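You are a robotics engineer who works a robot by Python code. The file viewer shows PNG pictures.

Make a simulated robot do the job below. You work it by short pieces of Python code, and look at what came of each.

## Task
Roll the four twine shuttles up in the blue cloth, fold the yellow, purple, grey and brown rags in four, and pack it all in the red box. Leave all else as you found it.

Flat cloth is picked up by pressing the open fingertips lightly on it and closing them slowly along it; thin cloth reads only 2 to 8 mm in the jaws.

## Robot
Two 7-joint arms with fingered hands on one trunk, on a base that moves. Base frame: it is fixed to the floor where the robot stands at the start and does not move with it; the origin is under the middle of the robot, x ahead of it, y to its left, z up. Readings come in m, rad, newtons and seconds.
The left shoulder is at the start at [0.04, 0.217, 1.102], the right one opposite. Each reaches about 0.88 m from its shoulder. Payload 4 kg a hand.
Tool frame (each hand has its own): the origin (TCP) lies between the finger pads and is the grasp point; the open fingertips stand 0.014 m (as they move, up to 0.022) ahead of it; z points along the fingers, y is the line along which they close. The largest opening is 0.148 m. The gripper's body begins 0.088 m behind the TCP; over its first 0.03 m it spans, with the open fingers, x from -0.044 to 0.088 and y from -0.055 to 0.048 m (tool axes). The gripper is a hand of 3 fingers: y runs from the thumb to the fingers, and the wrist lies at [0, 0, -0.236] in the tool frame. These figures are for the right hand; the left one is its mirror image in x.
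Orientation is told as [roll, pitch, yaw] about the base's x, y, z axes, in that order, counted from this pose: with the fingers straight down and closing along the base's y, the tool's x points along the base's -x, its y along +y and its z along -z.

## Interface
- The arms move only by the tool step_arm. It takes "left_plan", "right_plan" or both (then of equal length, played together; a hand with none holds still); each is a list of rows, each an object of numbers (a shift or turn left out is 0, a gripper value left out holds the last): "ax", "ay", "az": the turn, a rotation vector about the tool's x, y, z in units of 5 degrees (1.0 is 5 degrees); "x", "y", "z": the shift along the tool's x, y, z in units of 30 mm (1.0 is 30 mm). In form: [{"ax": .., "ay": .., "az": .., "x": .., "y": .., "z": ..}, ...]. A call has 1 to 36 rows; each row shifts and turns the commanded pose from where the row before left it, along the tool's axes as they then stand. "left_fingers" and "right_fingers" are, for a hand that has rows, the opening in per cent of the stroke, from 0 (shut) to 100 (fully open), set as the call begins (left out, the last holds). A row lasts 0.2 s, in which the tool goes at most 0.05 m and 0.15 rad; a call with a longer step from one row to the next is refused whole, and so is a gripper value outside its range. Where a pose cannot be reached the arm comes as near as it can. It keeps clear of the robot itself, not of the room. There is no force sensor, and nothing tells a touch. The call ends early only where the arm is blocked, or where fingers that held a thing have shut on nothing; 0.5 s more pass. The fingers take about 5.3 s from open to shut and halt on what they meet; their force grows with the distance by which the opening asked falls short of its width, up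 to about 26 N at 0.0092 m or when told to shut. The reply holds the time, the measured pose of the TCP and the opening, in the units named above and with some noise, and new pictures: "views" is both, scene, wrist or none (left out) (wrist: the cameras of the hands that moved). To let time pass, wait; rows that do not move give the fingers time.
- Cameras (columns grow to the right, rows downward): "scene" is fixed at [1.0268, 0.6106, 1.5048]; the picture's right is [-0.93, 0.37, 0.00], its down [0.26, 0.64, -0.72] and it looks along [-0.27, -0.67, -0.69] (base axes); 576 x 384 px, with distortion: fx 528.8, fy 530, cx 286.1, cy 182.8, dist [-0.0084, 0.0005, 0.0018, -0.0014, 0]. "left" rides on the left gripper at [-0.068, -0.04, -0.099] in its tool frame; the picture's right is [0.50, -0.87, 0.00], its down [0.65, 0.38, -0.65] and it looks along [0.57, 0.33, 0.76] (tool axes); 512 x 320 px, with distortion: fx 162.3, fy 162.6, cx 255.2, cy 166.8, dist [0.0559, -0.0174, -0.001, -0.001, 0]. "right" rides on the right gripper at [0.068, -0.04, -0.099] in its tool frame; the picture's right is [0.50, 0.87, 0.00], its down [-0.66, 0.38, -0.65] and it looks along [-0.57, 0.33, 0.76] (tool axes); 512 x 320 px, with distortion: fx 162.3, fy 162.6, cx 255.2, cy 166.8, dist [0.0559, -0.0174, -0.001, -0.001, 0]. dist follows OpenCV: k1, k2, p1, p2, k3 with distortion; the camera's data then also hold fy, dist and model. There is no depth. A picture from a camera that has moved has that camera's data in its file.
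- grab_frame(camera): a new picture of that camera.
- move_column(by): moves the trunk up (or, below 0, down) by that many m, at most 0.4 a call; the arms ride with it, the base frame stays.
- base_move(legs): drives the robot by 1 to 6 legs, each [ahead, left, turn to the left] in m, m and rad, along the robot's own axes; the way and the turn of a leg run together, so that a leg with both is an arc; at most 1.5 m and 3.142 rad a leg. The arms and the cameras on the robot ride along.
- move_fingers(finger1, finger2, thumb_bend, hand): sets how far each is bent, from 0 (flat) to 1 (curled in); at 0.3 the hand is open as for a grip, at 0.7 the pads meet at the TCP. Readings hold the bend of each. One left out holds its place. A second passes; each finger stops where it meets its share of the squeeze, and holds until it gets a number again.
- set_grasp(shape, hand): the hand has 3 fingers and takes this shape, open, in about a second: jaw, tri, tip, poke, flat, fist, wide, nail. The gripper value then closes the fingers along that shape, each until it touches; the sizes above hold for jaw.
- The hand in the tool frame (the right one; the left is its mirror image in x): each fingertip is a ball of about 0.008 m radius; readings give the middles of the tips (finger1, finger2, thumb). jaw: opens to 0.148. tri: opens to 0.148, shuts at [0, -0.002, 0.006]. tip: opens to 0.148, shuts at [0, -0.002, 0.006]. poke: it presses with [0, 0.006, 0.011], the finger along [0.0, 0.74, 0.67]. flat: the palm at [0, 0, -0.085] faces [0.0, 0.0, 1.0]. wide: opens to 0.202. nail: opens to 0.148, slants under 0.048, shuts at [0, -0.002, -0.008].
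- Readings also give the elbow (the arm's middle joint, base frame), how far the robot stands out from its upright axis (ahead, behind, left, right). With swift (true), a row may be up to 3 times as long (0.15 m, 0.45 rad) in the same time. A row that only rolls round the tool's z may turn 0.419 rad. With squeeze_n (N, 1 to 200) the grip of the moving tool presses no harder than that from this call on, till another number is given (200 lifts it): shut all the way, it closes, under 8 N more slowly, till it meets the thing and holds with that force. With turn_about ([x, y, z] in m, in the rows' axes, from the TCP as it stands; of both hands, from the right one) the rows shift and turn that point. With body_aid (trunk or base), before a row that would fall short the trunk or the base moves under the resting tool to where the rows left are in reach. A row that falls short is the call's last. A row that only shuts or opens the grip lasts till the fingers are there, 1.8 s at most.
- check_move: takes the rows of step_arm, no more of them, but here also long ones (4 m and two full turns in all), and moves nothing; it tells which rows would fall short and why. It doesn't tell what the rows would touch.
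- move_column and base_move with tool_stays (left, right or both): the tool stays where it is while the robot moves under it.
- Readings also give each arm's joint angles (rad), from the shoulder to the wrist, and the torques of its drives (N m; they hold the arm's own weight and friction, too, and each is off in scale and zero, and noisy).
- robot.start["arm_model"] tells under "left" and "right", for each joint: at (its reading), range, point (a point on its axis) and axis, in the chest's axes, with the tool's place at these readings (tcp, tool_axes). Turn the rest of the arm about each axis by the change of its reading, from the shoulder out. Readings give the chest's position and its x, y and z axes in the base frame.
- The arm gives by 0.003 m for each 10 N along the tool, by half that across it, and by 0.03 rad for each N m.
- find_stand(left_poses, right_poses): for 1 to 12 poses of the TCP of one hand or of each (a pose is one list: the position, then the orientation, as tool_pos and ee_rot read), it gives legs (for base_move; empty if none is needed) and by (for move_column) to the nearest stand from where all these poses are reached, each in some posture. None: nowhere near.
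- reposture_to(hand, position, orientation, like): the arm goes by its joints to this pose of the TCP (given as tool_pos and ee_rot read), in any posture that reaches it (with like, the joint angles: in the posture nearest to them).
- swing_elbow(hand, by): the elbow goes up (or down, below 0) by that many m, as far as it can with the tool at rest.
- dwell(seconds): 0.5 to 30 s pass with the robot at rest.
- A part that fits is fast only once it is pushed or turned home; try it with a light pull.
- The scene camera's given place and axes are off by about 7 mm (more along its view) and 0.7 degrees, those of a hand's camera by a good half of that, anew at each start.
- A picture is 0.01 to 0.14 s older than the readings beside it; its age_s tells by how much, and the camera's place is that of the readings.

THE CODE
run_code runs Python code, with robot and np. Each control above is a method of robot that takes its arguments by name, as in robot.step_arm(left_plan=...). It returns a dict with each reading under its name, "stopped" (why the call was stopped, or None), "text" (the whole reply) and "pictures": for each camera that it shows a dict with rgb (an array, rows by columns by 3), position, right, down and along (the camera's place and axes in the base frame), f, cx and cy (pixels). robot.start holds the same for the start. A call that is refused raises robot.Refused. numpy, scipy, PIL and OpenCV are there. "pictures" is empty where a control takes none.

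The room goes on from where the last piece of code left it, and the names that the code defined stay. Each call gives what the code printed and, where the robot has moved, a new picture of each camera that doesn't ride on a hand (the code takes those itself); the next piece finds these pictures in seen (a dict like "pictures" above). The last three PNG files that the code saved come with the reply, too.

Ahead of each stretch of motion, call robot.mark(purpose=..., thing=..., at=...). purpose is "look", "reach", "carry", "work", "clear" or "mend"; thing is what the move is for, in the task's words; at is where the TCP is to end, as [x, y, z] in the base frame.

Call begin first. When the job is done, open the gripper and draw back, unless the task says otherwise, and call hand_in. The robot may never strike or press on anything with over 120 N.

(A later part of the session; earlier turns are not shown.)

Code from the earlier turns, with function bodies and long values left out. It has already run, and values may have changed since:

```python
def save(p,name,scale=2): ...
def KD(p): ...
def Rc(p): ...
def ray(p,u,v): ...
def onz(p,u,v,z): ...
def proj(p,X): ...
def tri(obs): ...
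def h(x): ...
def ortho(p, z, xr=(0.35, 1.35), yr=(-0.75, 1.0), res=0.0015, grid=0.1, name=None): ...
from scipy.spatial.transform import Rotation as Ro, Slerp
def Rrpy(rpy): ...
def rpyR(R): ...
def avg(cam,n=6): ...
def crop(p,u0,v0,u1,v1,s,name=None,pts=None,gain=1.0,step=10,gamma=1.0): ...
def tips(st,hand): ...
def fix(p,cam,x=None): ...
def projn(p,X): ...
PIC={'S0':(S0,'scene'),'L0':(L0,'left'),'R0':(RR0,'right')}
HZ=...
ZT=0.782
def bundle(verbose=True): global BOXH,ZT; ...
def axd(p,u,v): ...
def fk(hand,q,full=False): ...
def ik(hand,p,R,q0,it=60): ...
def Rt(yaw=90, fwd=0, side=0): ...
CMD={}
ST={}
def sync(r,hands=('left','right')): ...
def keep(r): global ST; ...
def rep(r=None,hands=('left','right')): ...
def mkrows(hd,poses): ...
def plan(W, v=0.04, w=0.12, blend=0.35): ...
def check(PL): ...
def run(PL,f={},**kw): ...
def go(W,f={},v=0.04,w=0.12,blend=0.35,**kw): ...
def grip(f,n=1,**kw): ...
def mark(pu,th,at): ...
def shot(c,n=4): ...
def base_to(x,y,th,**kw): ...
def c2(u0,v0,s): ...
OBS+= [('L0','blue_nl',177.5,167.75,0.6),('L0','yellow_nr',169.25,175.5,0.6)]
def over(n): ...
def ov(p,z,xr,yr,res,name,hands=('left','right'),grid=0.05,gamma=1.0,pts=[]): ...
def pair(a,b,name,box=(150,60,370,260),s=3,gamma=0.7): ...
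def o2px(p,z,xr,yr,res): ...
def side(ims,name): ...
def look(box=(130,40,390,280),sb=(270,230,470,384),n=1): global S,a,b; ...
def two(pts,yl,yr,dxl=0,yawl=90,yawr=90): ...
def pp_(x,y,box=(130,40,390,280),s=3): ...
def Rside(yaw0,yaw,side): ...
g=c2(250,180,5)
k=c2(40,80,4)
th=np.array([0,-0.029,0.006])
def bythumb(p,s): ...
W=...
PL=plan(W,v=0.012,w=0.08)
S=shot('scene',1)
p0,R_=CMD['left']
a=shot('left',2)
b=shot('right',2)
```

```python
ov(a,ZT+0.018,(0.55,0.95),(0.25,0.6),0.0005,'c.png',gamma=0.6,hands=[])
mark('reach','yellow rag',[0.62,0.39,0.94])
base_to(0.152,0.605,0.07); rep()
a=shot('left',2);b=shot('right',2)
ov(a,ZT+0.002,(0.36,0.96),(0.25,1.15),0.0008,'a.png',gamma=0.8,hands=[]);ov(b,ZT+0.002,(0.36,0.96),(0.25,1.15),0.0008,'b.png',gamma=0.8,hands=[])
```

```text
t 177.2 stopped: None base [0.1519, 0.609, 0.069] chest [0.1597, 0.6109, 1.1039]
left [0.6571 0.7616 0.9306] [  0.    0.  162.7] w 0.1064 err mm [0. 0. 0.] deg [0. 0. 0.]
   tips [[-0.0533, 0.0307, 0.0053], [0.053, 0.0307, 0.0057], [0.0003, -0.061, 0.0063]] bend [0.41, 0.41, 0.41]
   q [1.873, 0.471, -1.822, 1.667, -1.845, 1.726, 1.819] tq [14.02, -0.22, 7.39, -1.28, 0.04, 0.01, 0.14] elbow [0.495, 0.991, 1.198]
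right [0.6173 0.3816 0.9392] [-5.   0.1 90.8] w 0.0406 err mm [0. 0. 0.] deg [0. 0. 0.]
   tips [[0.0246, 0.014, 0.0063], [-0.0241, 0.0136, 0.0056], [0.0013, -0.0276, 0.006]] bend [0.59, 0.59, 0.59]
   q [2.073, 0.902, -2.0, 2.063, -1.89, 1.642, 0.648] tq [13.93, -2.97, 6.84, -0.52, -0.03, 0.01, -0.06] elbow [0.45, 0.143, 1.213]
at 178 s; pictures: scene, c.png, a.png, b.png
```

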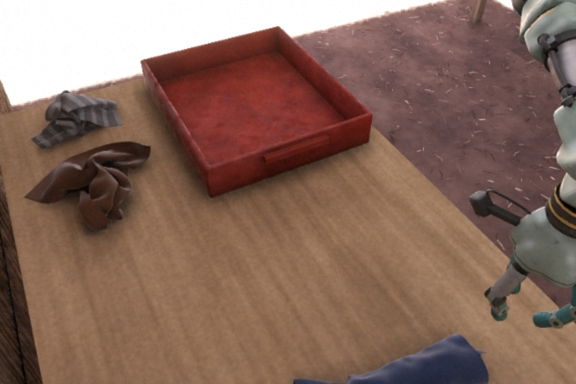

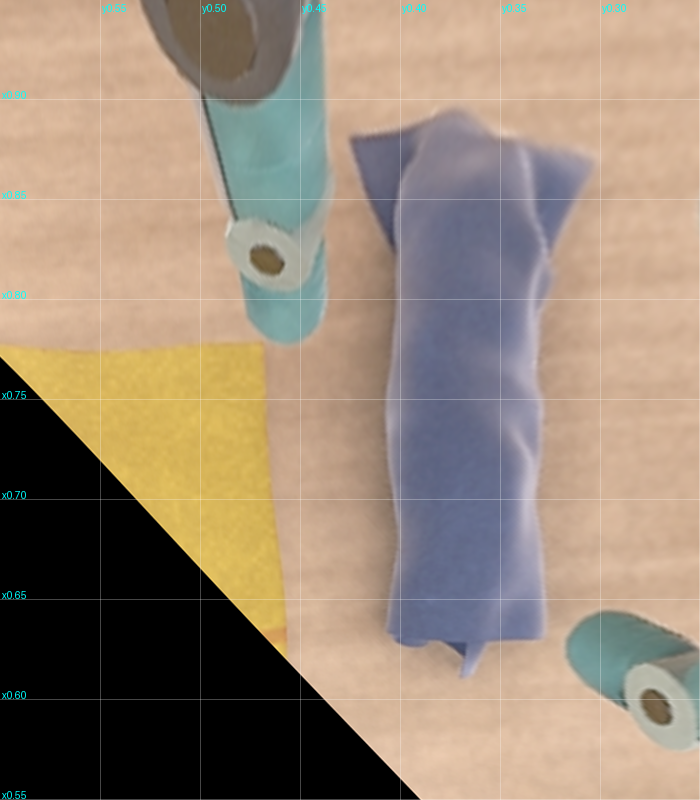

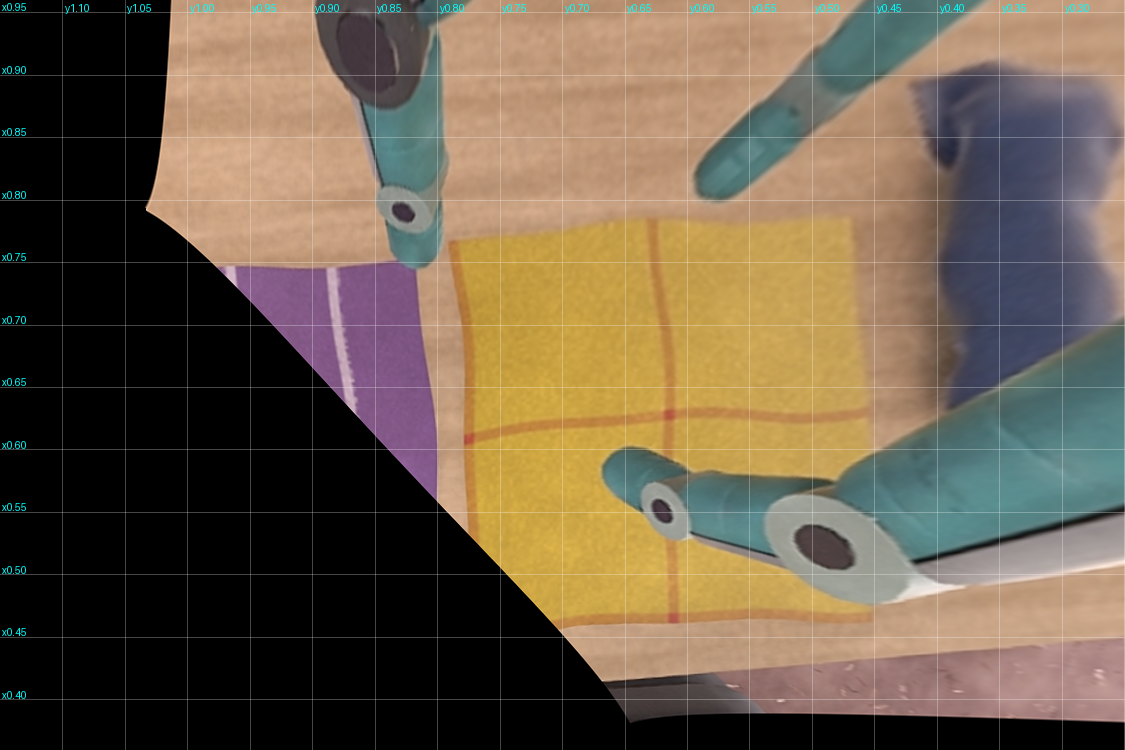

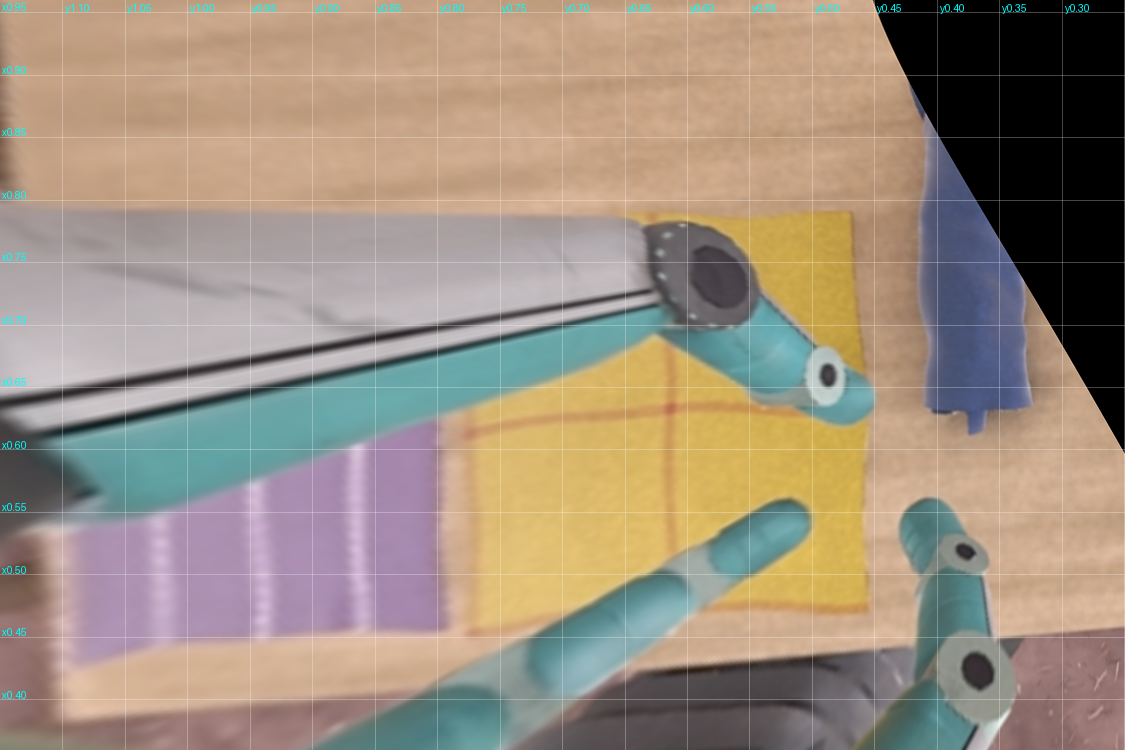

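```python
PIC['L2']=(a['raw'],'left');PIC['R2']=(b['raw'],'right')
A_=o2px(a,ZT+0.002,(0.36,0.96),(0.25,1.15),0.0008);B_=o2px(b,ZT+0.002,(0.36,0.96),(0.25,1.15),0.0008)
for n,xy in [('y_c',(670,414)),('y_fr',(851,218)),('y_fl',(449,241)),('y_nc',(673,618)),('yellow_nr',(872,620)),('y_lc',(469,439))]: OBS.append(('L2',n,*A_(*xy)[1:],0.6))
for n,xy in [('y_c',(671,408)),('y_fr',(852,212)),('yellow_nr',(868,611)),('y_nl',(468,637))]: OBS.append(('R2',n,*B_(*xy)[1:],0.6))
g=c2(170,90,6)
for n,xy in [('y_c',(204,340)),('y_nc',(448,635)),('y_nl',(161,760))]: OBS.append(('L1',n,*g(*xy),0.6))
OBS.append(('L1','y_lc',h(299),h(358),0.8));OBS.append(('L1','y_fl',h(117),h(238),0.8))
for n in ['y_c','y_fr','y_fl','y_nc','y_nl','y_lc']: HZ[n]=(0.001,0.001)
for n in ['blue_nr','blue_fr','blue_nl','blue_fl','yellow_nr']: HZ[n]=(0.001,0.001)
ZTP=(0.7802,0.0007)
bundle()
```

```text
ZT 0.7801 +- 0.0006 boxh 0.0736
scene [ 0.0038 -0.0002  0.0075  0.0104 -0.0062 -0.006 ] [0.0036 0.0032 0.0035 0.0032 0.0036 0.0026]
left [ 0.0024 -0.0003 -0.0007  0.0051 -0.0091  0.007 ] [0.0014 0.0014 0.0011 0.0044 0.0037 0.0027]
right [-0.0025  0.0019 -0.0011  0.0021 -0.0016 -0.0043] [0.0011 0.0012 0.001  0.0029 0.0029 0.0027]
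('S0', 'blue_nr') [ 0.3 -0.5] [0.5009 0.1197 0.7807]
('S0', 'white_tip') [0.3 0.3] [0.518  0.1124 0.7884]
('S0', 'teal_tip') [0.  0.3] [ 0.6325 -0.0675  0.7876]
('S0', 'blue_fr') [ 0.1 -0.1] [0.8637 0.1446 0.7808]
('S0', 'box_nl_top') [0.2 0.1] [ 0.5304 -0.1241  0.8537]
('S0', 'box_nl_bot') [-0.   0.1] [ 0.5309 -0.1245  0.7802]
('S0', 'box_fl_top') [-0.  -0.1] [ 0.8864 -0.0933  0.8537]
('S0', 'box_fl_bot') [0. 0.] [ 0.8871 -0.0951  0.7801]
('S0', 'box_fr_top') [-0.1 -0.1] [ 0.9241 -0.5046  0.8538]
('S0', 'box_nr_top') [ 0. -0.] [ 0.5708 -0.5369  0.8537]
('L0', 'blue_nr') [-0.2 -0.3] [0.5009 0.1197 0.7807]
('L0', 'white_tip') [-0. -0.] [0.518  0.1124 0.7884]
('R0', 'blue_nr') [0.  0.4] [0.5009 0.1197 0.7807]
('R0', 'white_tip') [-0.5  0.1] [0.518  0.1124 0.7884]
('R0', 'teal_tip') [-0.1 -0.1] [ 0.6325 -0.0675  0.7876]
('R0', 'blue_fr') [-0.7 -0. ] [0.8637 0.1446 0.7808]
('R0', 'box_nl_bot') [ 0.  -0.1] [ 0.5309 -0.1245  0.7802]
('R0', 'box_nl_top') [-0.3  0.1] [ 0.5304 -0.1241  0.8537]
('R0', 'box_fl_top') [0.1 0. ] [ 0.8864 -0.0933  0.8537]
('R0', 'box_fr_top') [ 0.2 -0.2] [ 0.9241 -0.5046  0.8538]
('R1', 'blue_nr') [ 0.  -0.1] [0.5009 0.1197 0.7807]
('R1', 'white_tip') [-0.1 -0.1] [0.518  0.1124 0.7884]
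('R1', 'teal_tip') [-0. -0.] [ 0.6325 -0.0675  0.7876]
('R1', 'blue_fr') [0.1 0.4] [0.8637 0.1446 0.7808]
('R1', 'green_tip') [ 0.3 -0.2] [0.7153 0.1142 0.7873]
('R1', 'blue_fl') [ 0.3 -0.1] [0.8355 0.4442 0.7811]
('S0', 'green_tip') [-0.3  0. ] [0.7153 0.1142 0.7873]
('R0', 'blue_fl') [-0.7  0.2] [0.8355 0.4442 0.7811]
('L1', 'blue_nl') [ 0.  -0.1] [0.4764 0.4215 0.7811]
('L1', 'yellow_nr') [ 0.3 -0.3] [0.469  0.4551 0.781 ]
('L0', 'blue_nl') [-0.   0.2] [0.4764 0.4215 0.7811]
('L0', 'yellow_nr') [-0.6  0.3] [0.469  0.4551 0.781 ]
('L2', 'y_c') [0.2 0.1] [0.6318 0.6144 0.7811]
('L2', 'y_fr') [0.1 0.2] [0.7898 0.4686 0.781 ]
('L2', 'y_fl') [0.  0.1] [0.7693 0.7907 0.7809]
('L2', 'y_nc') [ 0.2 -0.1] [0.4699 0.6125 0.7813]
('L2', 'yellow_nr') [ 0.1 -0.2] [0.469  0.4551 0.781 ]
('L2', 'y_lc') [-0.1  0. ] [0.6106 0.774  0.7808]
('R2', 'y_c') [0.1 0.4] [0.6318 0.6144 0.7811]
('R2', 'y_fr') [0. 0.] [0.7898 0.4686 0.781 ]
('R2', 'yellow_nr') [0.3 0.1] [0.469  0.4551 0.781 ]
('R2', 'y_nl') [ 0.2 -0. ] [0.4481 0.7755 0.7812]
('L1', 'y_c') [ 0.2 -0.1] [0.6318 0.6144 0.7811]
('L1', 'y_nc') [0.3 0.2] [0.4699 0.6125 0.7813]
('L1', 'y_nl') [-0.1 -0.1] [0.4481 0.7755 0.7812]
('L1', 'y_lc') [-0.4  0.2] [0.6106 0.774  0.7808]
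('L1', 'y_fl') [-0.   0.2] [0.7693 0.7907 0.7809]
S0 [ 0.5 -1.2]
S0 [-0.9  0.6]
S0 [1.  1.4]
S0 [-0.7  0.1]
S0 [-0.3 -0.4]
S0 [0.2 0.1]
L0 [-0.3 -0. ]
R0 [-1.2  0.1]
S1 [-1.   0.1]
S1 [-0.5 -1. ]
S1 [0.3 0.3]
at 178 s; pictures: none, as the robot has not moved
```

```python
ZT=0.780
def unit(v): v=np.array(v,float); return v/np.linalg.norm(v)
def yawof(u): return np.degrees(np.arctan2(u[1],u[0]))+90   # yaw at which the thumb lies towards u
def P3(x,y,z=0): return np.array([x,y,z],float)
ZP={'left':0.7925,'right':0.7932}
Y=dict(nr=P3(0.469,0.455),nl=P3(0.448,0.7755),fr=P3(0.790,0.469),fl=P3(0.769,0.791))
v_=unit(Y['nl']-Y['nr']); u_=np.array([v_[1],-v_[0],0]); Rr=Rt(yawof(u_))
G={'right':Y['nr']+0.018*v_+0.003*u_,'left':Y['nl']-0.018*v_+0.003*u_}
def zz(p,z): q=np.array(p,float); q[2]=z; return q
PL=plan({hd:[(zz(G[hd]+0.03*u_,0.89),Rr),(zz(G[hd],ZT+0.05),Rr)] for hd in G},v=[0.035,0.025],w=0.14); check(PL)
def foldpath(S_,E_,R0_,R1_,H,zend):
    # S_,E_: start and end (xy); a rounded tent
    out=[]
    for s,hh in [(0.04,0.16),(0.2,0.58),(0.38,0.92),(0.5,1.0),(0.62,0.95),(0.8,0.62),(0.95,0.22),(1.0,0)]:
        z0=S_[2]+(zend-S_[2])*s; p=S_+(E_-S_)*s; p[2]=z0+hh*H
        k=float(np.clip((s-0.3)/0.6,0,1)); out.append((p,Slerp([0,1],Ro.from_matrix([R0_,R1_]))(k).as_matrix()))
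    return out
def tilt(R,u,deg):
    # lean the hand so that the fingers point towards -u
    return Ro.from_rotvec(np.radians(deg)*np.cross([0,0,1],u)).as_matrix()@R
print(tilt(Rr,u_,12)[:,2])
E={'right':Y['fr']+0.018*v_-0.012*u_,'left':Y['fl']-0.018*v_-0.012*u_}
check(plan({hd:[(zz(G[hd]+0.03*u_,0.89),Rr),(zz(G[hd],ZP[hd]),Rr)]+foldpath(zz(G[hd],ZP[hd]),E[hd],Rr,tilt(Rr,u_,12),0.125,0.803) for hd in G},v=0.03))
```

```text
12 rows: every row is in reach
left fingertips at the last pose, as now bent (base frame): [[0.419, 0.808, 0.824], [0.426, 0.702, 0.824], [0.513, 0.761, 0.824]]
right fingertips at the last pose, as now bent (base frame): [[0.459, 0.448, 0.823], [0.455, 0.495, 0.823], [0.499, 0.474, 0.824]]
[-0.2075 -0.0136 -0.9781]
28 rows: every row is in reach
left fingertips at the last pose, as now bent (base frame): [[0.725, 0.822, 0.804], [0.731, 0.716, 0.804], [0.817, 0.775, 0.785]]
right fingertips at the last pose, as now bent (base frame): [[0.763, 0.46, 0.8], [0.76, 0.508, 0.8], [0.803, 0.487, 0.791]]
at 178 s; pictures: scene
```

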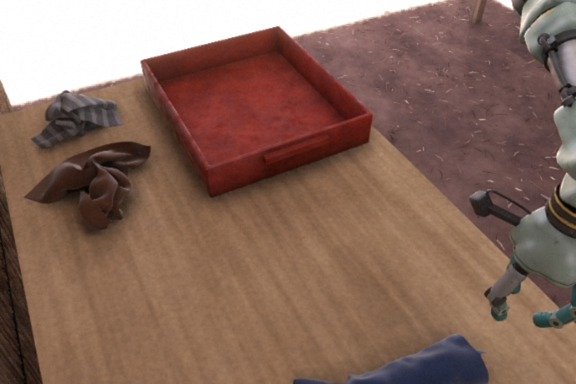

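```python
mark('reach','yellow rag',zz(G['right'],ZP['right']))
run(PL,{'left':27,'right':27}); rep()
def near(hd,p,c,z=None,r=0.08,res=0.0003,pts=[]):
    return ov(p,z or ZT+0.001,(c[0]-r,c[0]+r),(c[1]-r,c[1]+r),res,None,hands=[hd],grid=0.02,gamma=0.8,pts=pts)
a=shot('left',2);b=shot('right',2)
side([near('left',a,G['left'],pts=[Y['nl']]),near('right',b,G['right'],pts=[Y['nr']])],'a.png')
crop(b,0,60,260,260,4,'b.png',gamma=0.6)
```

```text
t 181.8 stopped: None base [0.1519, 0.6089, 0.069] chest [0.1591, 0.6104, 1.1048]
left [0.4528 0.7564 0.8295] [-0.1 -0.2 93.8] w 0.0399 err mm [ 0.6 -1.3 -0.5] deg [ 0.2 -0.1  0. ]
   tips [[-0.0245, 0.0138, 0.0061], [0.0242, 0.0137, 0.0054], [0.0002, -0.028, 0.006]] bend [0.59, 0.59, 0.59]
   q [1.747, 0.552, -1.951, 2.471, -2.152, 1.524, 1.464] tq [10.5, 0.47, 5.52, 0.26, 0.02, -0.02, 0.06] elbow [0.49, 1.018, 1.152]
right [0.4718 0.4729 0.8298] [ 0.1  0.  93.5] w 0.0406 err mm [ 1.  -0.3 -0.2] deg [-0.   0.1 -0.2]
   tips [[0.0246, 0.014, 0.0063], [-0.0241, 0.0136, 0.0056], [0.0013, -0.0276, 0.006]] bend [0.59, 0.59, 0.59]
   q [1.758, 0.674, -1.974, 2.503, -2.164, 1.527, 1.381] tq [13.99, -0.17, 5.46, 1.59, 0.06, 0.03, -0.03] elbow [0.522, 0.212, 1.15]
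at 182 s; pictures: scene, a.png, b.png
```

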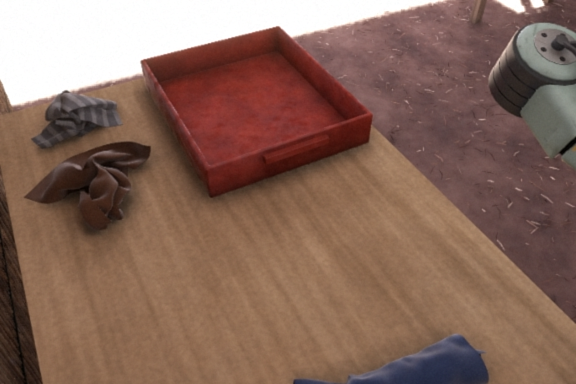

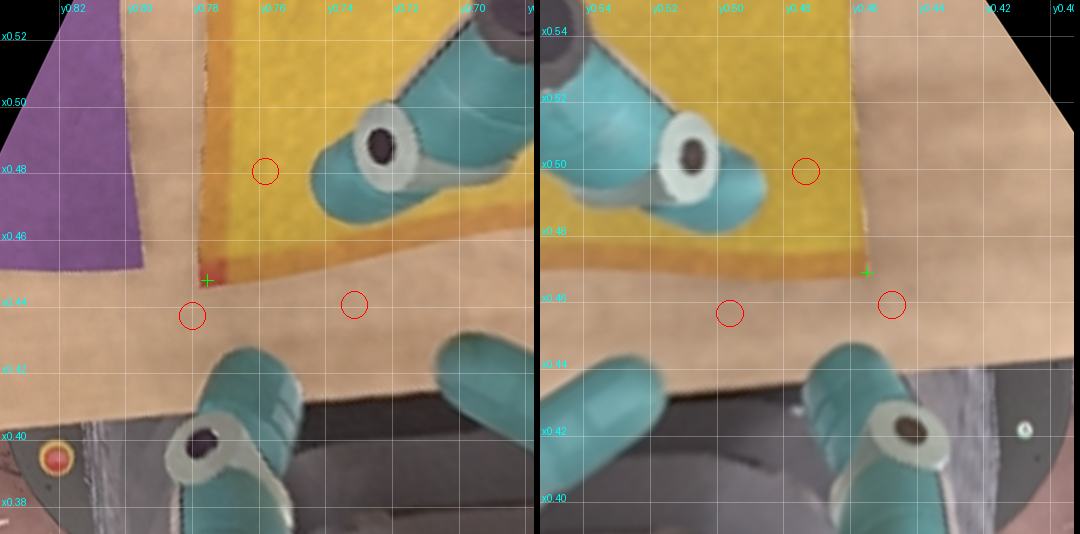

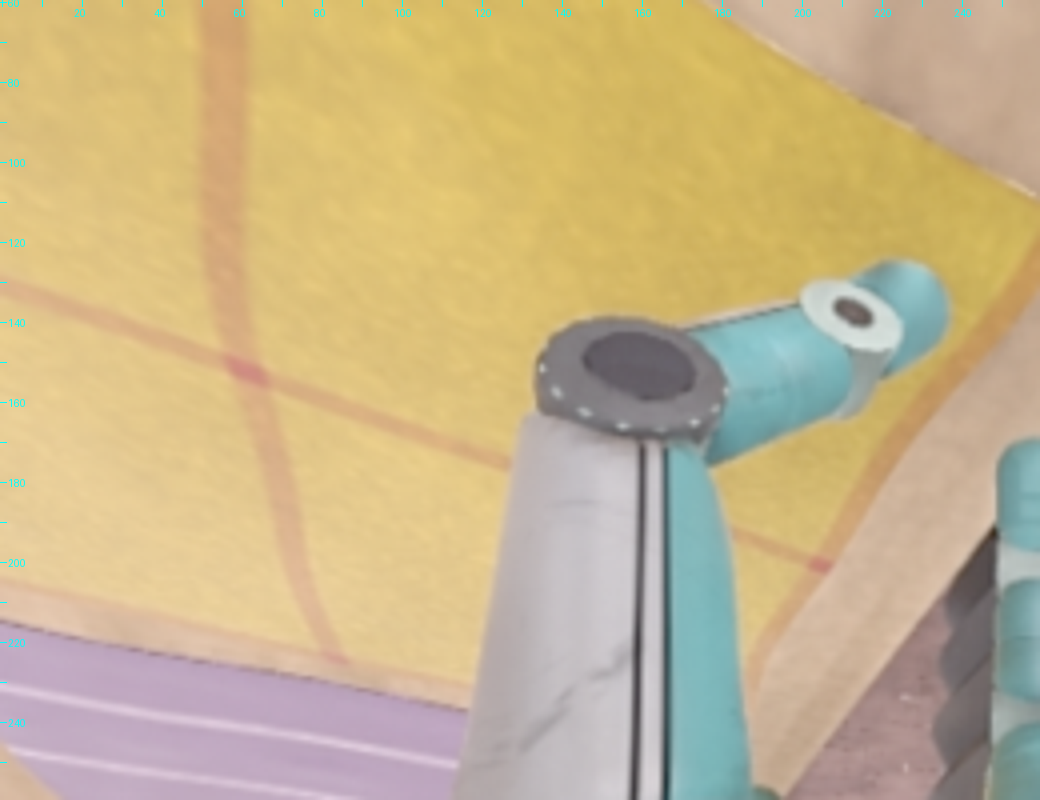

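```python
def pinch(G,R,u,shift=0.014,dz=0.0,sq=15):
    # G,R,u: dicts by hand
    go({hd:[(zz(G[hd],ZP[hd]+dz+0.008),R[hd]),(zz(G[hd],ZP[hd]+dz),R[hd])] for hd in G},v=[0.02,0.004])
    run(plan({hd:[(zz(G[hd]+shift*u[hd],ZP[hd]+dz),R[hd])] for hd in G},v=shift/7.5),{hd:0 for hd in G},squeeze_n=sq)
    grip({hd:0 for hd in G})
both=lambda x:{'left':x,'right':x}
G['left']=G['left']+[-0.0015,0.001,0]; G['right']=G['right']+[-0.002,0,0]
pinch(G,both(Rr),both(u_)); rep()
FP={hd:foldpath(CMD[hd][0],E[hd],Rr,tilt(Rr,u_,12),0.125,0.803) for hd in G}
mark('work','yellow rag',zz(E['right'],0.803))
go({hd:FP[hd][:2] for hd in G},v=[0.01,0.025])
a=shot('left',1);b=shot('right',1); pair(a,b,'a.png',box=(130,40,390,280),s=3,gamma=0.9)
```

```text
t 186.1 stopped: None base [0.1519, 0.6089, 0.069] chest [0.1579, 0.6102, 1.1049]
left [0.4649 0.7575 0.7949] [-0.2  0.  93.6] w 0.001 err mm [ 0.3 -2.2  2.4] deg [ 0.  -0.2 -0.1]
   tips [[-0.0036, 0.0011, 0.0046], [0.0073, 0.0029, 0.0062], [0.0004, -0.0081, 0.0049]] bend [0.72, 0.7, 0.68]
   q [1.67, 0.552, -2.004, 2.403, -2.241, 1.491, 1.436] tq [9.3, 1.03, 3.66, 0.35, -0.09, 0.41, 0.21] elbow [0.493, 1.019, 1.125]
right [0.4833 0.4743 0.7952] [-0.2 -0.3 93.7] w 0.0014 err mm [0.5 0.2 2. ] deg [ 0.3 -0.2 -0.1]
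   tips [[0.0026, 0.003, 0.0056], [-0.0063, 0.0004, 0.0061], [-0.0002, -0.0088, 0.0039]] bend [0.72, 0.71, 0.68]
   q [1.676, 0.667, -2.021, 2.436, -2.258, 1.494, 1.361] tq [12.3, 0.31, 3.58, 1.62, 0.05, 0.28, 0.03] elbow [0.526, 0.213, 1.124]
at 188 s; pictures: scene, a.png
```

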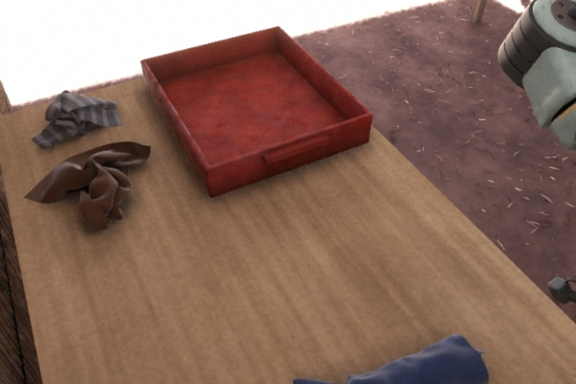

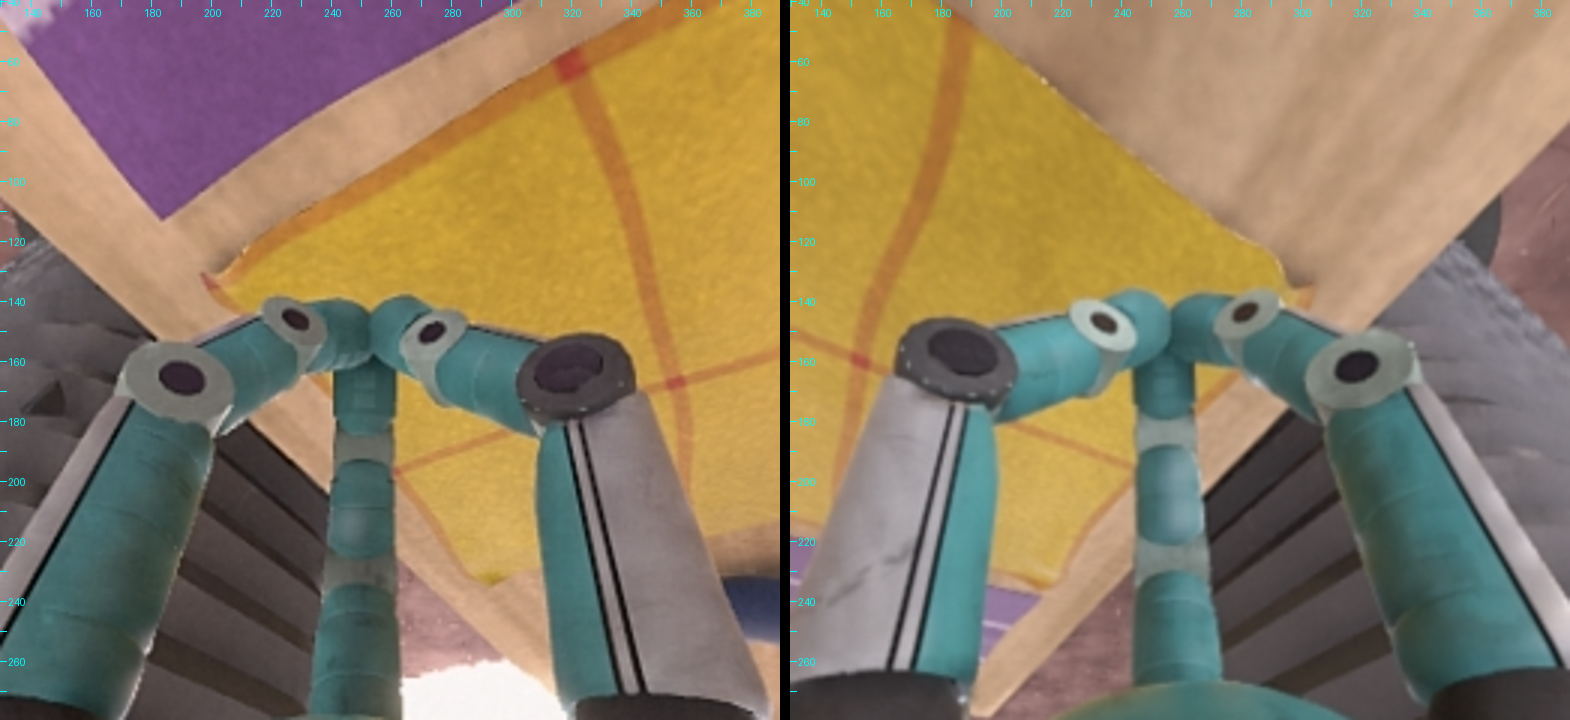

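```python
G={'right':Y['nr']+0.024*v_+0.008*u_,'left':Y['nl']-0.022*v_+0.010*u_}
mark('mend','yellow rag',zz(G['right'],ZP['right']))
go({hd:[(zz(G[hd]+0.004*u_,ZT+0.04),Rr)] for hd in G},both(36),v=0.008)
a=shot('left',2);b=shot('right',2); rep()
side([near('left',a,G['left'],pts=[Y['nl']]),near('right',b,G['right'],pts=[Y['nr']])],'a.png')
pair(a,b,'b.png',box=(190,70,320,200),s=6,gamma=0.9)
```

```text
t 190.9 stopped: None base [0.1519, 0.6089, 0.069] chest [0.1591, 0.6105, 1.1035]
left [0.4641 0.7534 0.8198] [-0.1 -0.2 93.8] w 0.0539 err mm [ 0.7 -1.1 -0.2] deg [ 0.2 -0.1  0. ]
   tips [[-0.03, 0.0182, 0.0054], [0.03, 0.0173, 0.0065], [-0.0001, -0.0359, 0.0063]] bend [0.55, 0.56, 0.56]
   q [1.73, 0.543, -1.962, 2.424, -2.161, 1.511, 1.436] tq [11.09, -0.07, 6.26, 0.07, 0.04, 0.05, 0.15] elbow [0.493, 1.016, 1.145]
right [0.4794 0.4789 0.8192] [-0.1 -0.1 93.6] w 0.0528 err mm [-0.  -0.8 -0.8] deg [ 0.1 -0.1 -0.1]
   tips [[0.0301, 0.017, 0.0064], [-0.0306, 0.0168, 0.006], [0.0003, -0.0342, 0.0055]] bend [0.55, 0.55, 0.56]
   q [1.737, 0.654, -1.984, 2.466, -2.183, 1.515, 1.374] tq [13.65, 0.34, 5.63, 1.44, 0.14, 0.02, -0.07] elbow [0.526, 0.218, 1.143]
at 191 s; pictures: scene, a.png, b.png
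```

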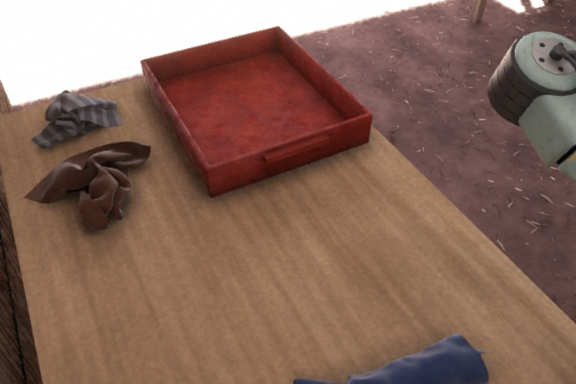

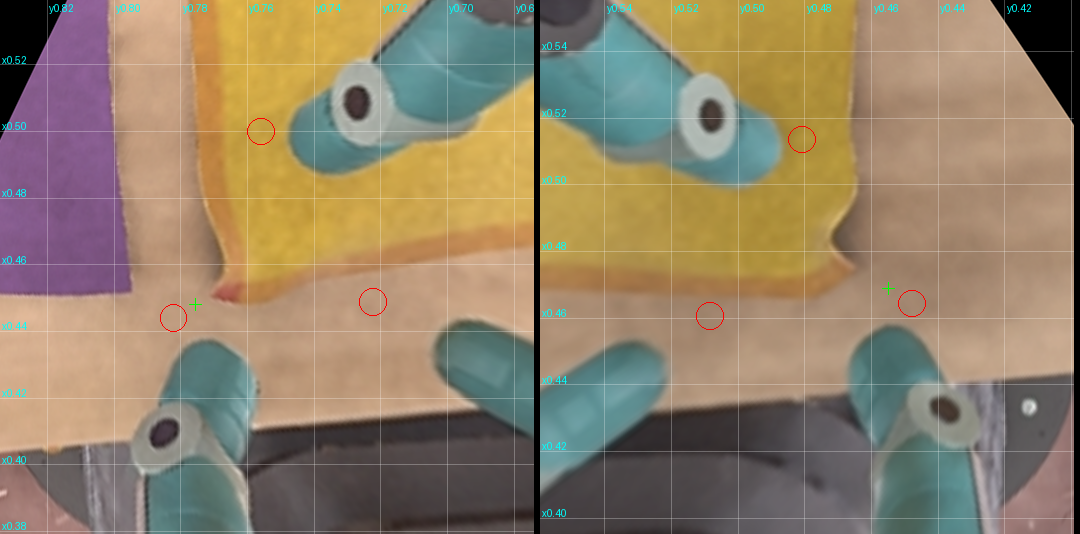

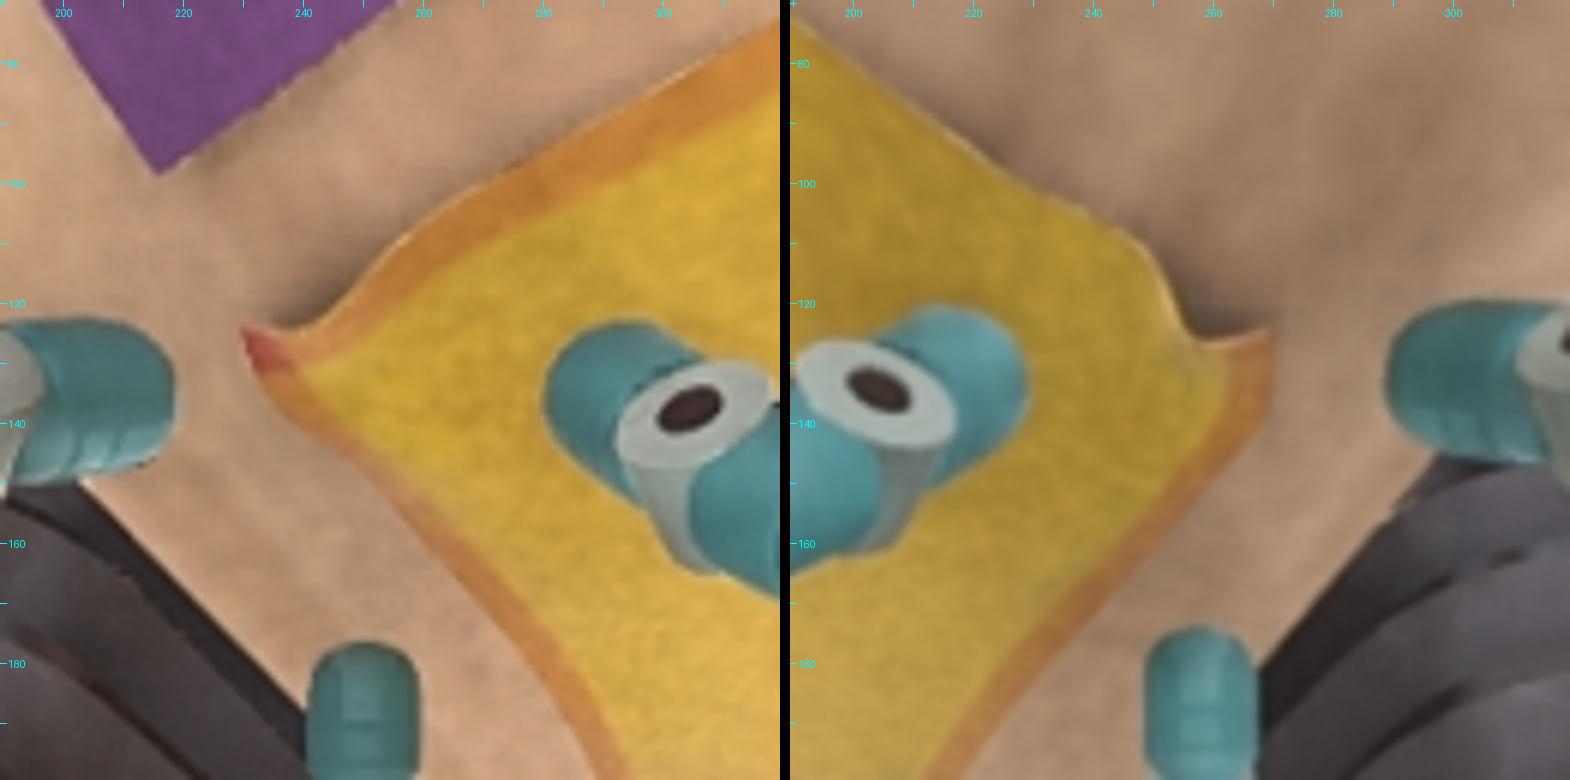

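```python
G={'right':Y['nr']+0.028*v_+0.009*u_,'left':Y['nl']-0.026*v_+0.012*u_}
dz=-0.0012
go({hd:[(zz(G[hd],ZP[hd]+dz+0.008),Rr),(zz(G[hd],ZP[hd]+dz),Rr)] for hd in G},v=[0.015,0.004]); rep()
run(plan({hd:[(zz(G[hd]+0.008*u_,ZP[hd]+dz),Rr)] for hd in G},v=0.0008),both(0),squeeze_n=6); rep()
a=shot('left',1);b=shot('right',1); pair(a,b,'a.png',box=(190,80,320,210),s=6,gamma=0.9)
grip(both(0),squeeze_n=15); rep()
a=shot('left',1);b=shot('right',1); pair(a,b,'b.png',box=(190,80,320,210),s=6,gamma=0.9)
```

```text
t 192.4 stopped: None base [0.1519, 0.6089, 0.069] chest [0.1577, 0.6105, 1.1034]
left [0.4627 0.749  0.795 ] [-0.4 -0.1 93.8] w 0.0546 err mm [ 1.  -1.3  3.7] deg [ 0.1 -0.4  0. ]
   tips [[-0.03, 0.0182, 0.0054], [0.03, 0.0185, 0.006], [-0.0001, -0.0359, 0.0063]] bend [0.55, 0.56, 0.55]
   q [1.681, 0.517, -2.009, 2.407, -2.236, 1.482, 1.478] tq [8.67, -0.7, 3.38, -0.48, 0.1, -0.16, 0.03] elbow [0.499, 1.008, 1.128]
right [0.4767 0.4831 0.7949] [-0.1 -0.1 93.6] w 0.0546 err mm [ 0.5 -0.4  2.9] deg [ 0.1 -0.1 -0.1]
   tips [[0.0301, 0.017, 0.0064], [-0.0306, 0.0168, 0.006], [0.0002, -0.034, 0.0053]] bend [0.56, 0.56, 0.55]
   q [1.684, 0.627, -2.03, 2.449, -2.257, 1.485, 1.419] tq [11.5, -0.58, 3.51, 1.29, -0.01, 0.03, 0.01] elbow [0.533, 0.226, 1.126]
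t 198.2 stopped: None base [0.1518, 0.6089, 0.069] chest [0.1566, 0.61, 1.1032]
left [0.4692 0.7476 0.7948] [ 0.   0.2 93.6] w 0.0129 err mm [-0.5 -3.3  3.5] deg [-0.2 -0.  -0.1]
   tips [[-0.0172, 0.0101, 0.0028], [0.0033, 0.0055, 0.0068], [0.0001, -0.0113, 0.0052]] bend [0.65, 0.71, 0.67]
   q [1.681, 0.522, -2.005, 2.375, -2.21, 1.468, 1.44] tq [10.09, 0.59, 2.69, -1.0, -0.23, 0.41, 0.03] elbow [0.498, 1.01, 1.128]
right [0.4825 0.4833 0.795 ] [-0.1 -0.1 93.6] w 0.0028 err mm [-1.6 -0.8  3. ] deg [ 0.1 -0.1 -0.1]
   tips [[0.0051, 0.0063, 0.0064], [-0.0059, 0.0052, 0.0067], [0.0006, -0.0085, 0.0052]] bend [0.7, 0.7, 0.68]
   q [1.688, 0.627, -2.026, 2.424, -2.239, 1.48, 1.391] tq [12.65, 0.72, 3.6, -0.43, -0.77, -0.1, -0.07] elbow [0.532, 0.226, 1.127]
t 198.8 stopped: None base [0.1519, 0.6089, 0.069] chest [0.1572, 0.6101, 1.1033]
left [0.4703 0.7479 0.7942] [ 0.   0.2 93.6] w 0.0126 err mm [ 0.6 -3.   2.9] deg [-0.2 -0.  -0.1]
   tips [[-0.0149, 0.008, 0.0021], [0.0013, 0.0064, 0.0048], [-0.0004, -0.0084, 0.0034]] bend [0.67, 0.71, 0.68]
   q [1.681, 0.522, -2.005, 2.374, -2.211, 1.468, 1.44] tq [9.42, 0.72, 3.11, 0.23, -0.07, 0.46, 0.15] elbow [0.498, 1.009, 1.127]
right [0.4834 0.4835 0.7948] [-0.1 -0.1 93.6] w 0.0028 err mm [-0.7 -0.6  2.8] deg [ 0.1 -0.1 -0.1]
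   tips [[0.0051, 0.0063, 0.0064], [-0.0059, 0.0052, 0.0067], [0.0006, -0.0085, 0.0052]] bend [0.7, 0.7, 0.68]
   q [1.688, 0.628, -2.026, 2.424, -2.239, 1.48, 1.391] tq [11.96, 0.27, 3.58, 0.23, -0.72, 0.07, 0.06] elbow [0.532, 0.226, 1.127]
at 199 s; pictures: scene, a.png, b.png
```

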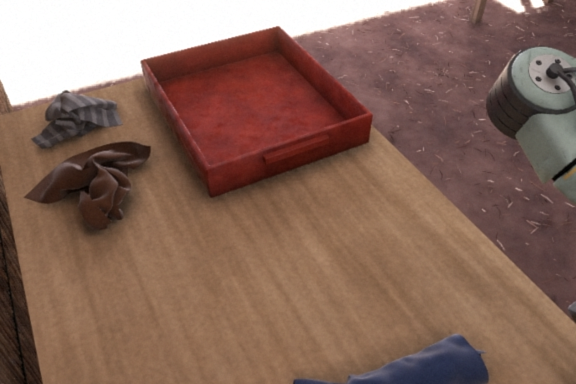

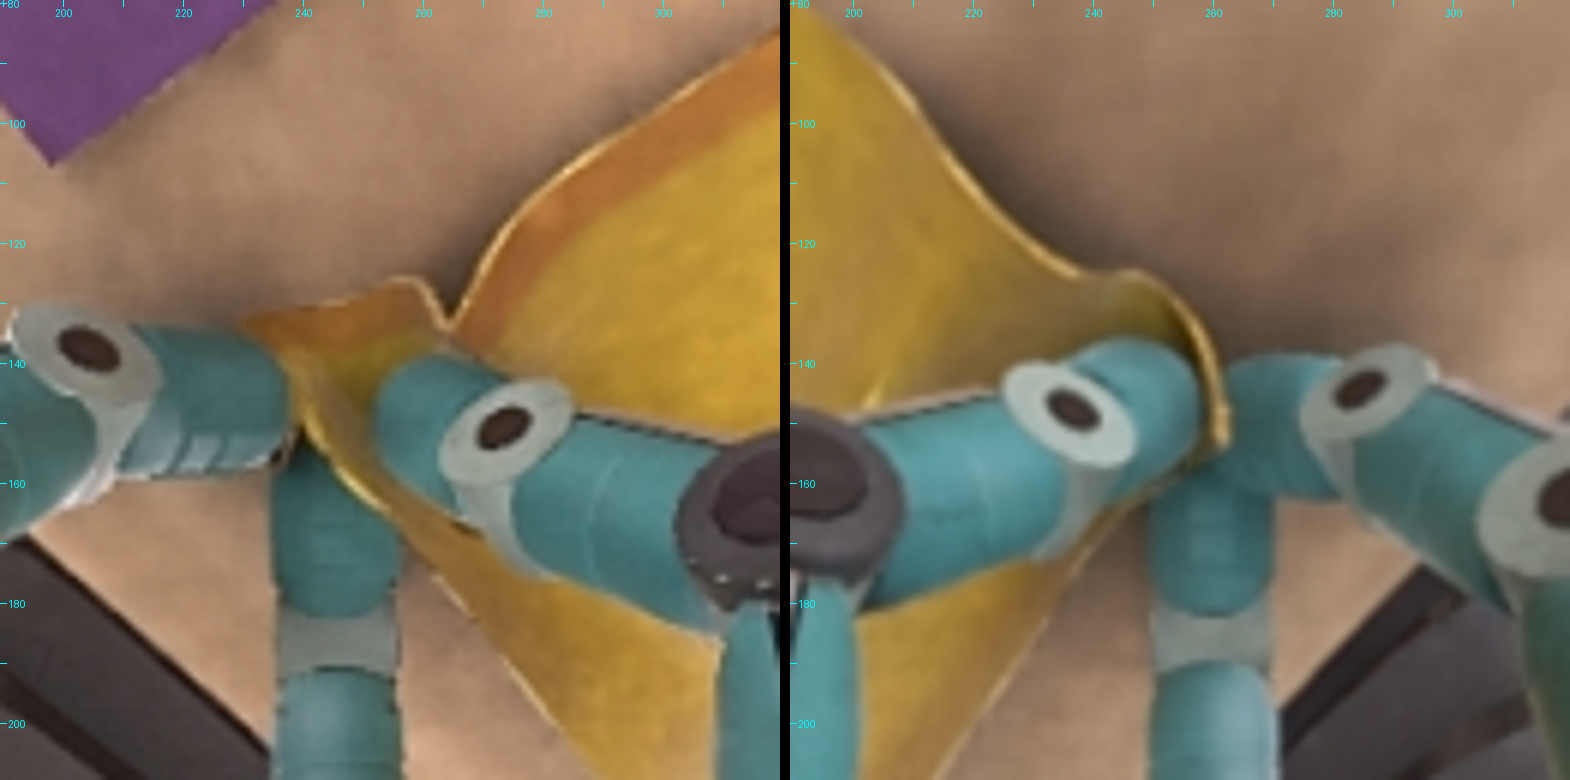

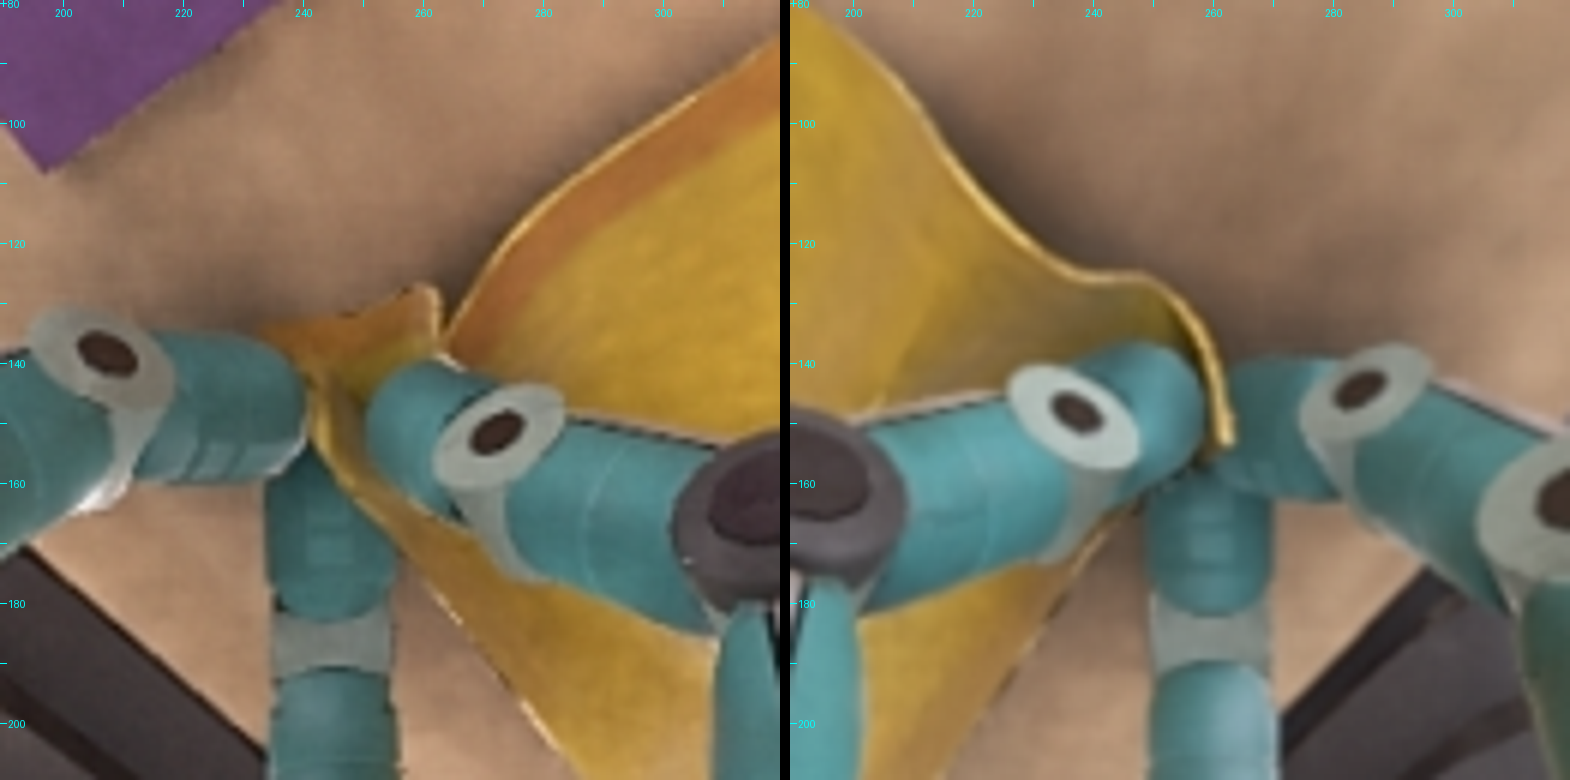

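```python
E={'right':Y['fr']+0.029*v_-0.028*u_,'left':Y['fl']-0.028*v_-0.028*u_}
FP={hd:foldpath(CMD[hd][0],E[hd],Rr,tilt(Rr,u_,15),0.12,0.803) for hd in G}
mark('work','yellow rag',zz(E['right'],0.803))
go({hd:FP[hd][:2] for hd in G},v=[0.01,0.025])
a=shot('left',1);b=shot('right',1); pair(a,b,'a.png',box=(130,40,390,280),s=3,gamma=0.9); rep()
```

```text
t 200.4 stopped: None base [0.1518, 0.6089, 0.069] chest [0.1593, 0.6105, 1.1032]
left [0.5251 0.7511 0.8635] [ 0.1  0.  93.8] w 0.0101 err mm [ 0.8 -1.8  0.3] deg [-0.   0.1  0. ]
   tips [[-0.0138, 0.0078, 0.002], [0.0018, 0.0061, 0.0063], [-0.0003, -0.0101, 0.0049]] bend [0.67, 0.71, 0.68]
   q [1.834, 0.55, -1.909, 2.217, -1.951, 1.52, 1.173] tq [12.45, 0.13, 6.19, -0.96, 0.01, 0.36, 0.08] elbow [0.485, 1.017, 1.18]
right [0.5397 0.4861 0.8633] [-0.1 -0.2 93.7] w 0.0021 err mm [ 0.4 -0.4 -0.5] deg [ 0.2 -0.1 -0.1]
   tips [[0.0035, 0.0055, 0.0067], [-0.0067, 0.0037, 0.0062], [0.0003, -0.0099, 0.0051]] bend [0.71, 0.7, 0.68]
   q [1.847, 0.656, -1.93, 2.262, -1.972, 1.529, 1.117] tq [15.77, 0.45, 5.92, 0.2, 0.15, 0.65, -0.03] elbow [0.52, 0.217, 1.177]
at 200 s; pictures: scene, a.png
```

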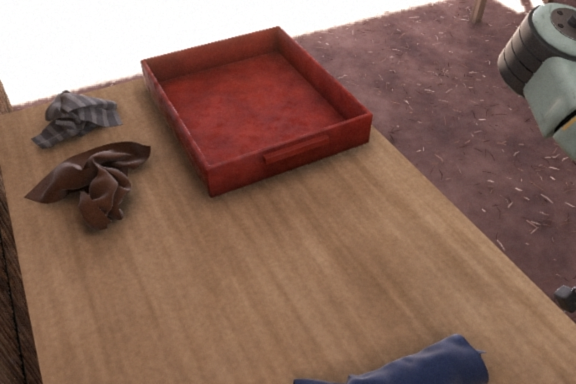

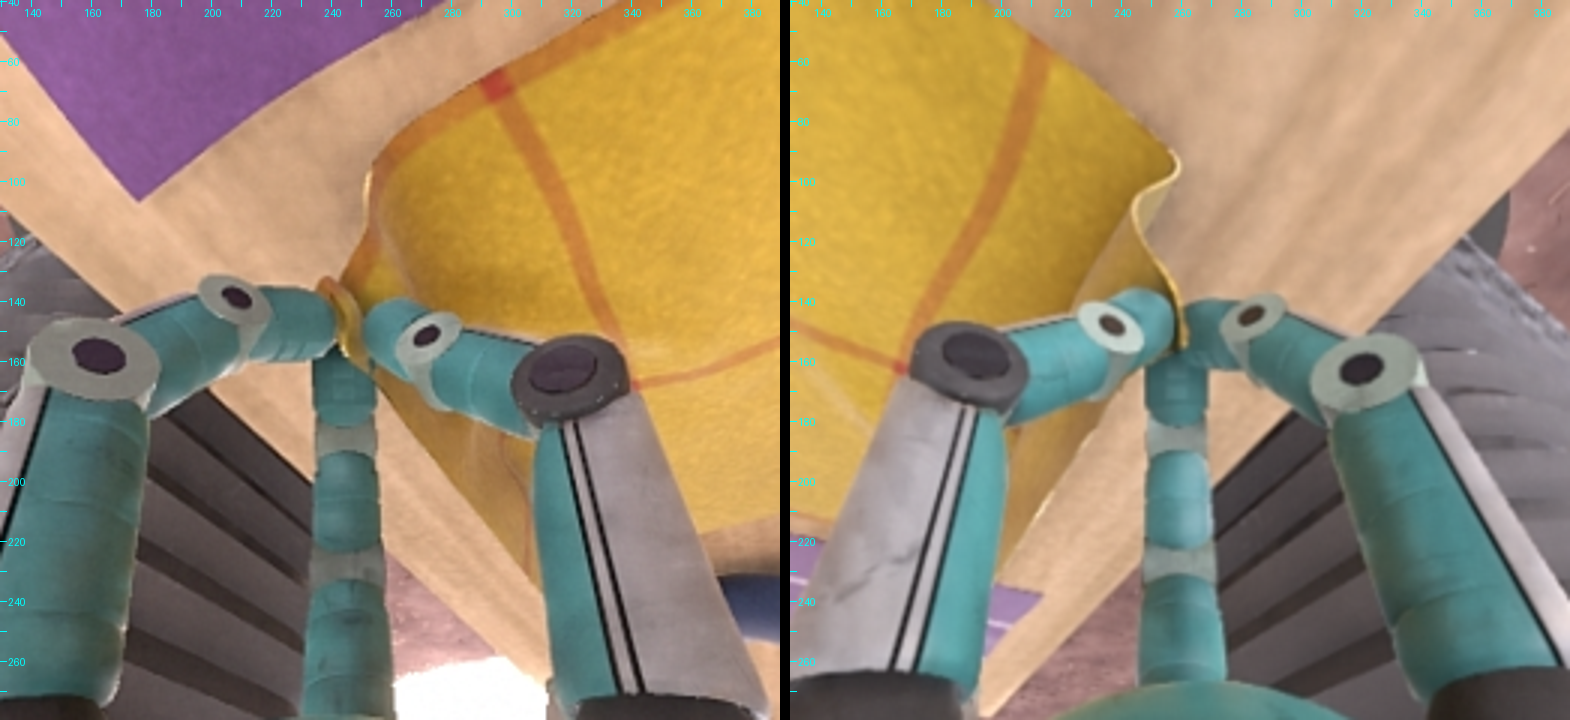

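```python
go({hd:FP[hd][2:6] for hd in G},v=0.03)
a=shot('left',2);b=shot('right',2); pair(a,b,'a.png',box=(130,40,390,280),s=3,gamma=0.9); rep()
side([near('left',a,Y['fl']-0.03*u_,pts=[Y['fl']],r=0.1),near('right',b,Y['fr']-0.03*u_,pts=[Y['fr']],r=0.1)],'b.png')
```

```text
t 202.5 stopped: None base [0.1519, 0.6089, 0.069] chest [0.1608, 0.6107, 1.1047]
left [0.6887 0.7579 0.8748] [12.5  0.1 93.7] w 0.0101 err mm [ 0.5 -1.3 -0.3] deg [-0.1 -0.  -0.1]
   tips [[-0.0138, 0.0078, 0.002], [0.0018, 0.0061, 0.0063], [0.0, -0.0087, 0.0046]] bend [0.67, 0.71, 0.68]
   q [1.787, 0.305, -1.981, 1.26, -1.637, 1.752, 0.297] tq [15.62, 1.46, 6.12, -1.4, -0.19, 0.13, 0.2] elbow [0.524, 0.936, 1.17]
right [0.7051 0.4936 0.875 ] [12.6 -0.1 93.8] w 0.0018 err mm [ 0.1 -0.1 -0.2] deg [0.1 0.1 0. ]
   tips [[0.0041, 0.0047, 0.0056], [-0.0073, 0.0036, 0.0058], [0.0003, -0.0099, 0.0051]] bend [0.71, 0.7, 0.68]
   q [1.805, 0.394, -2.009, 1.306, -1.641, 1.745, 0.253] tq [20.34, 1.07, 5.74, -0.85, -0.19, 0.24, 0.07] elbow [0.557, 0.305, 1.174]
at 203 s; pictures: scene, a.png, b.png
```

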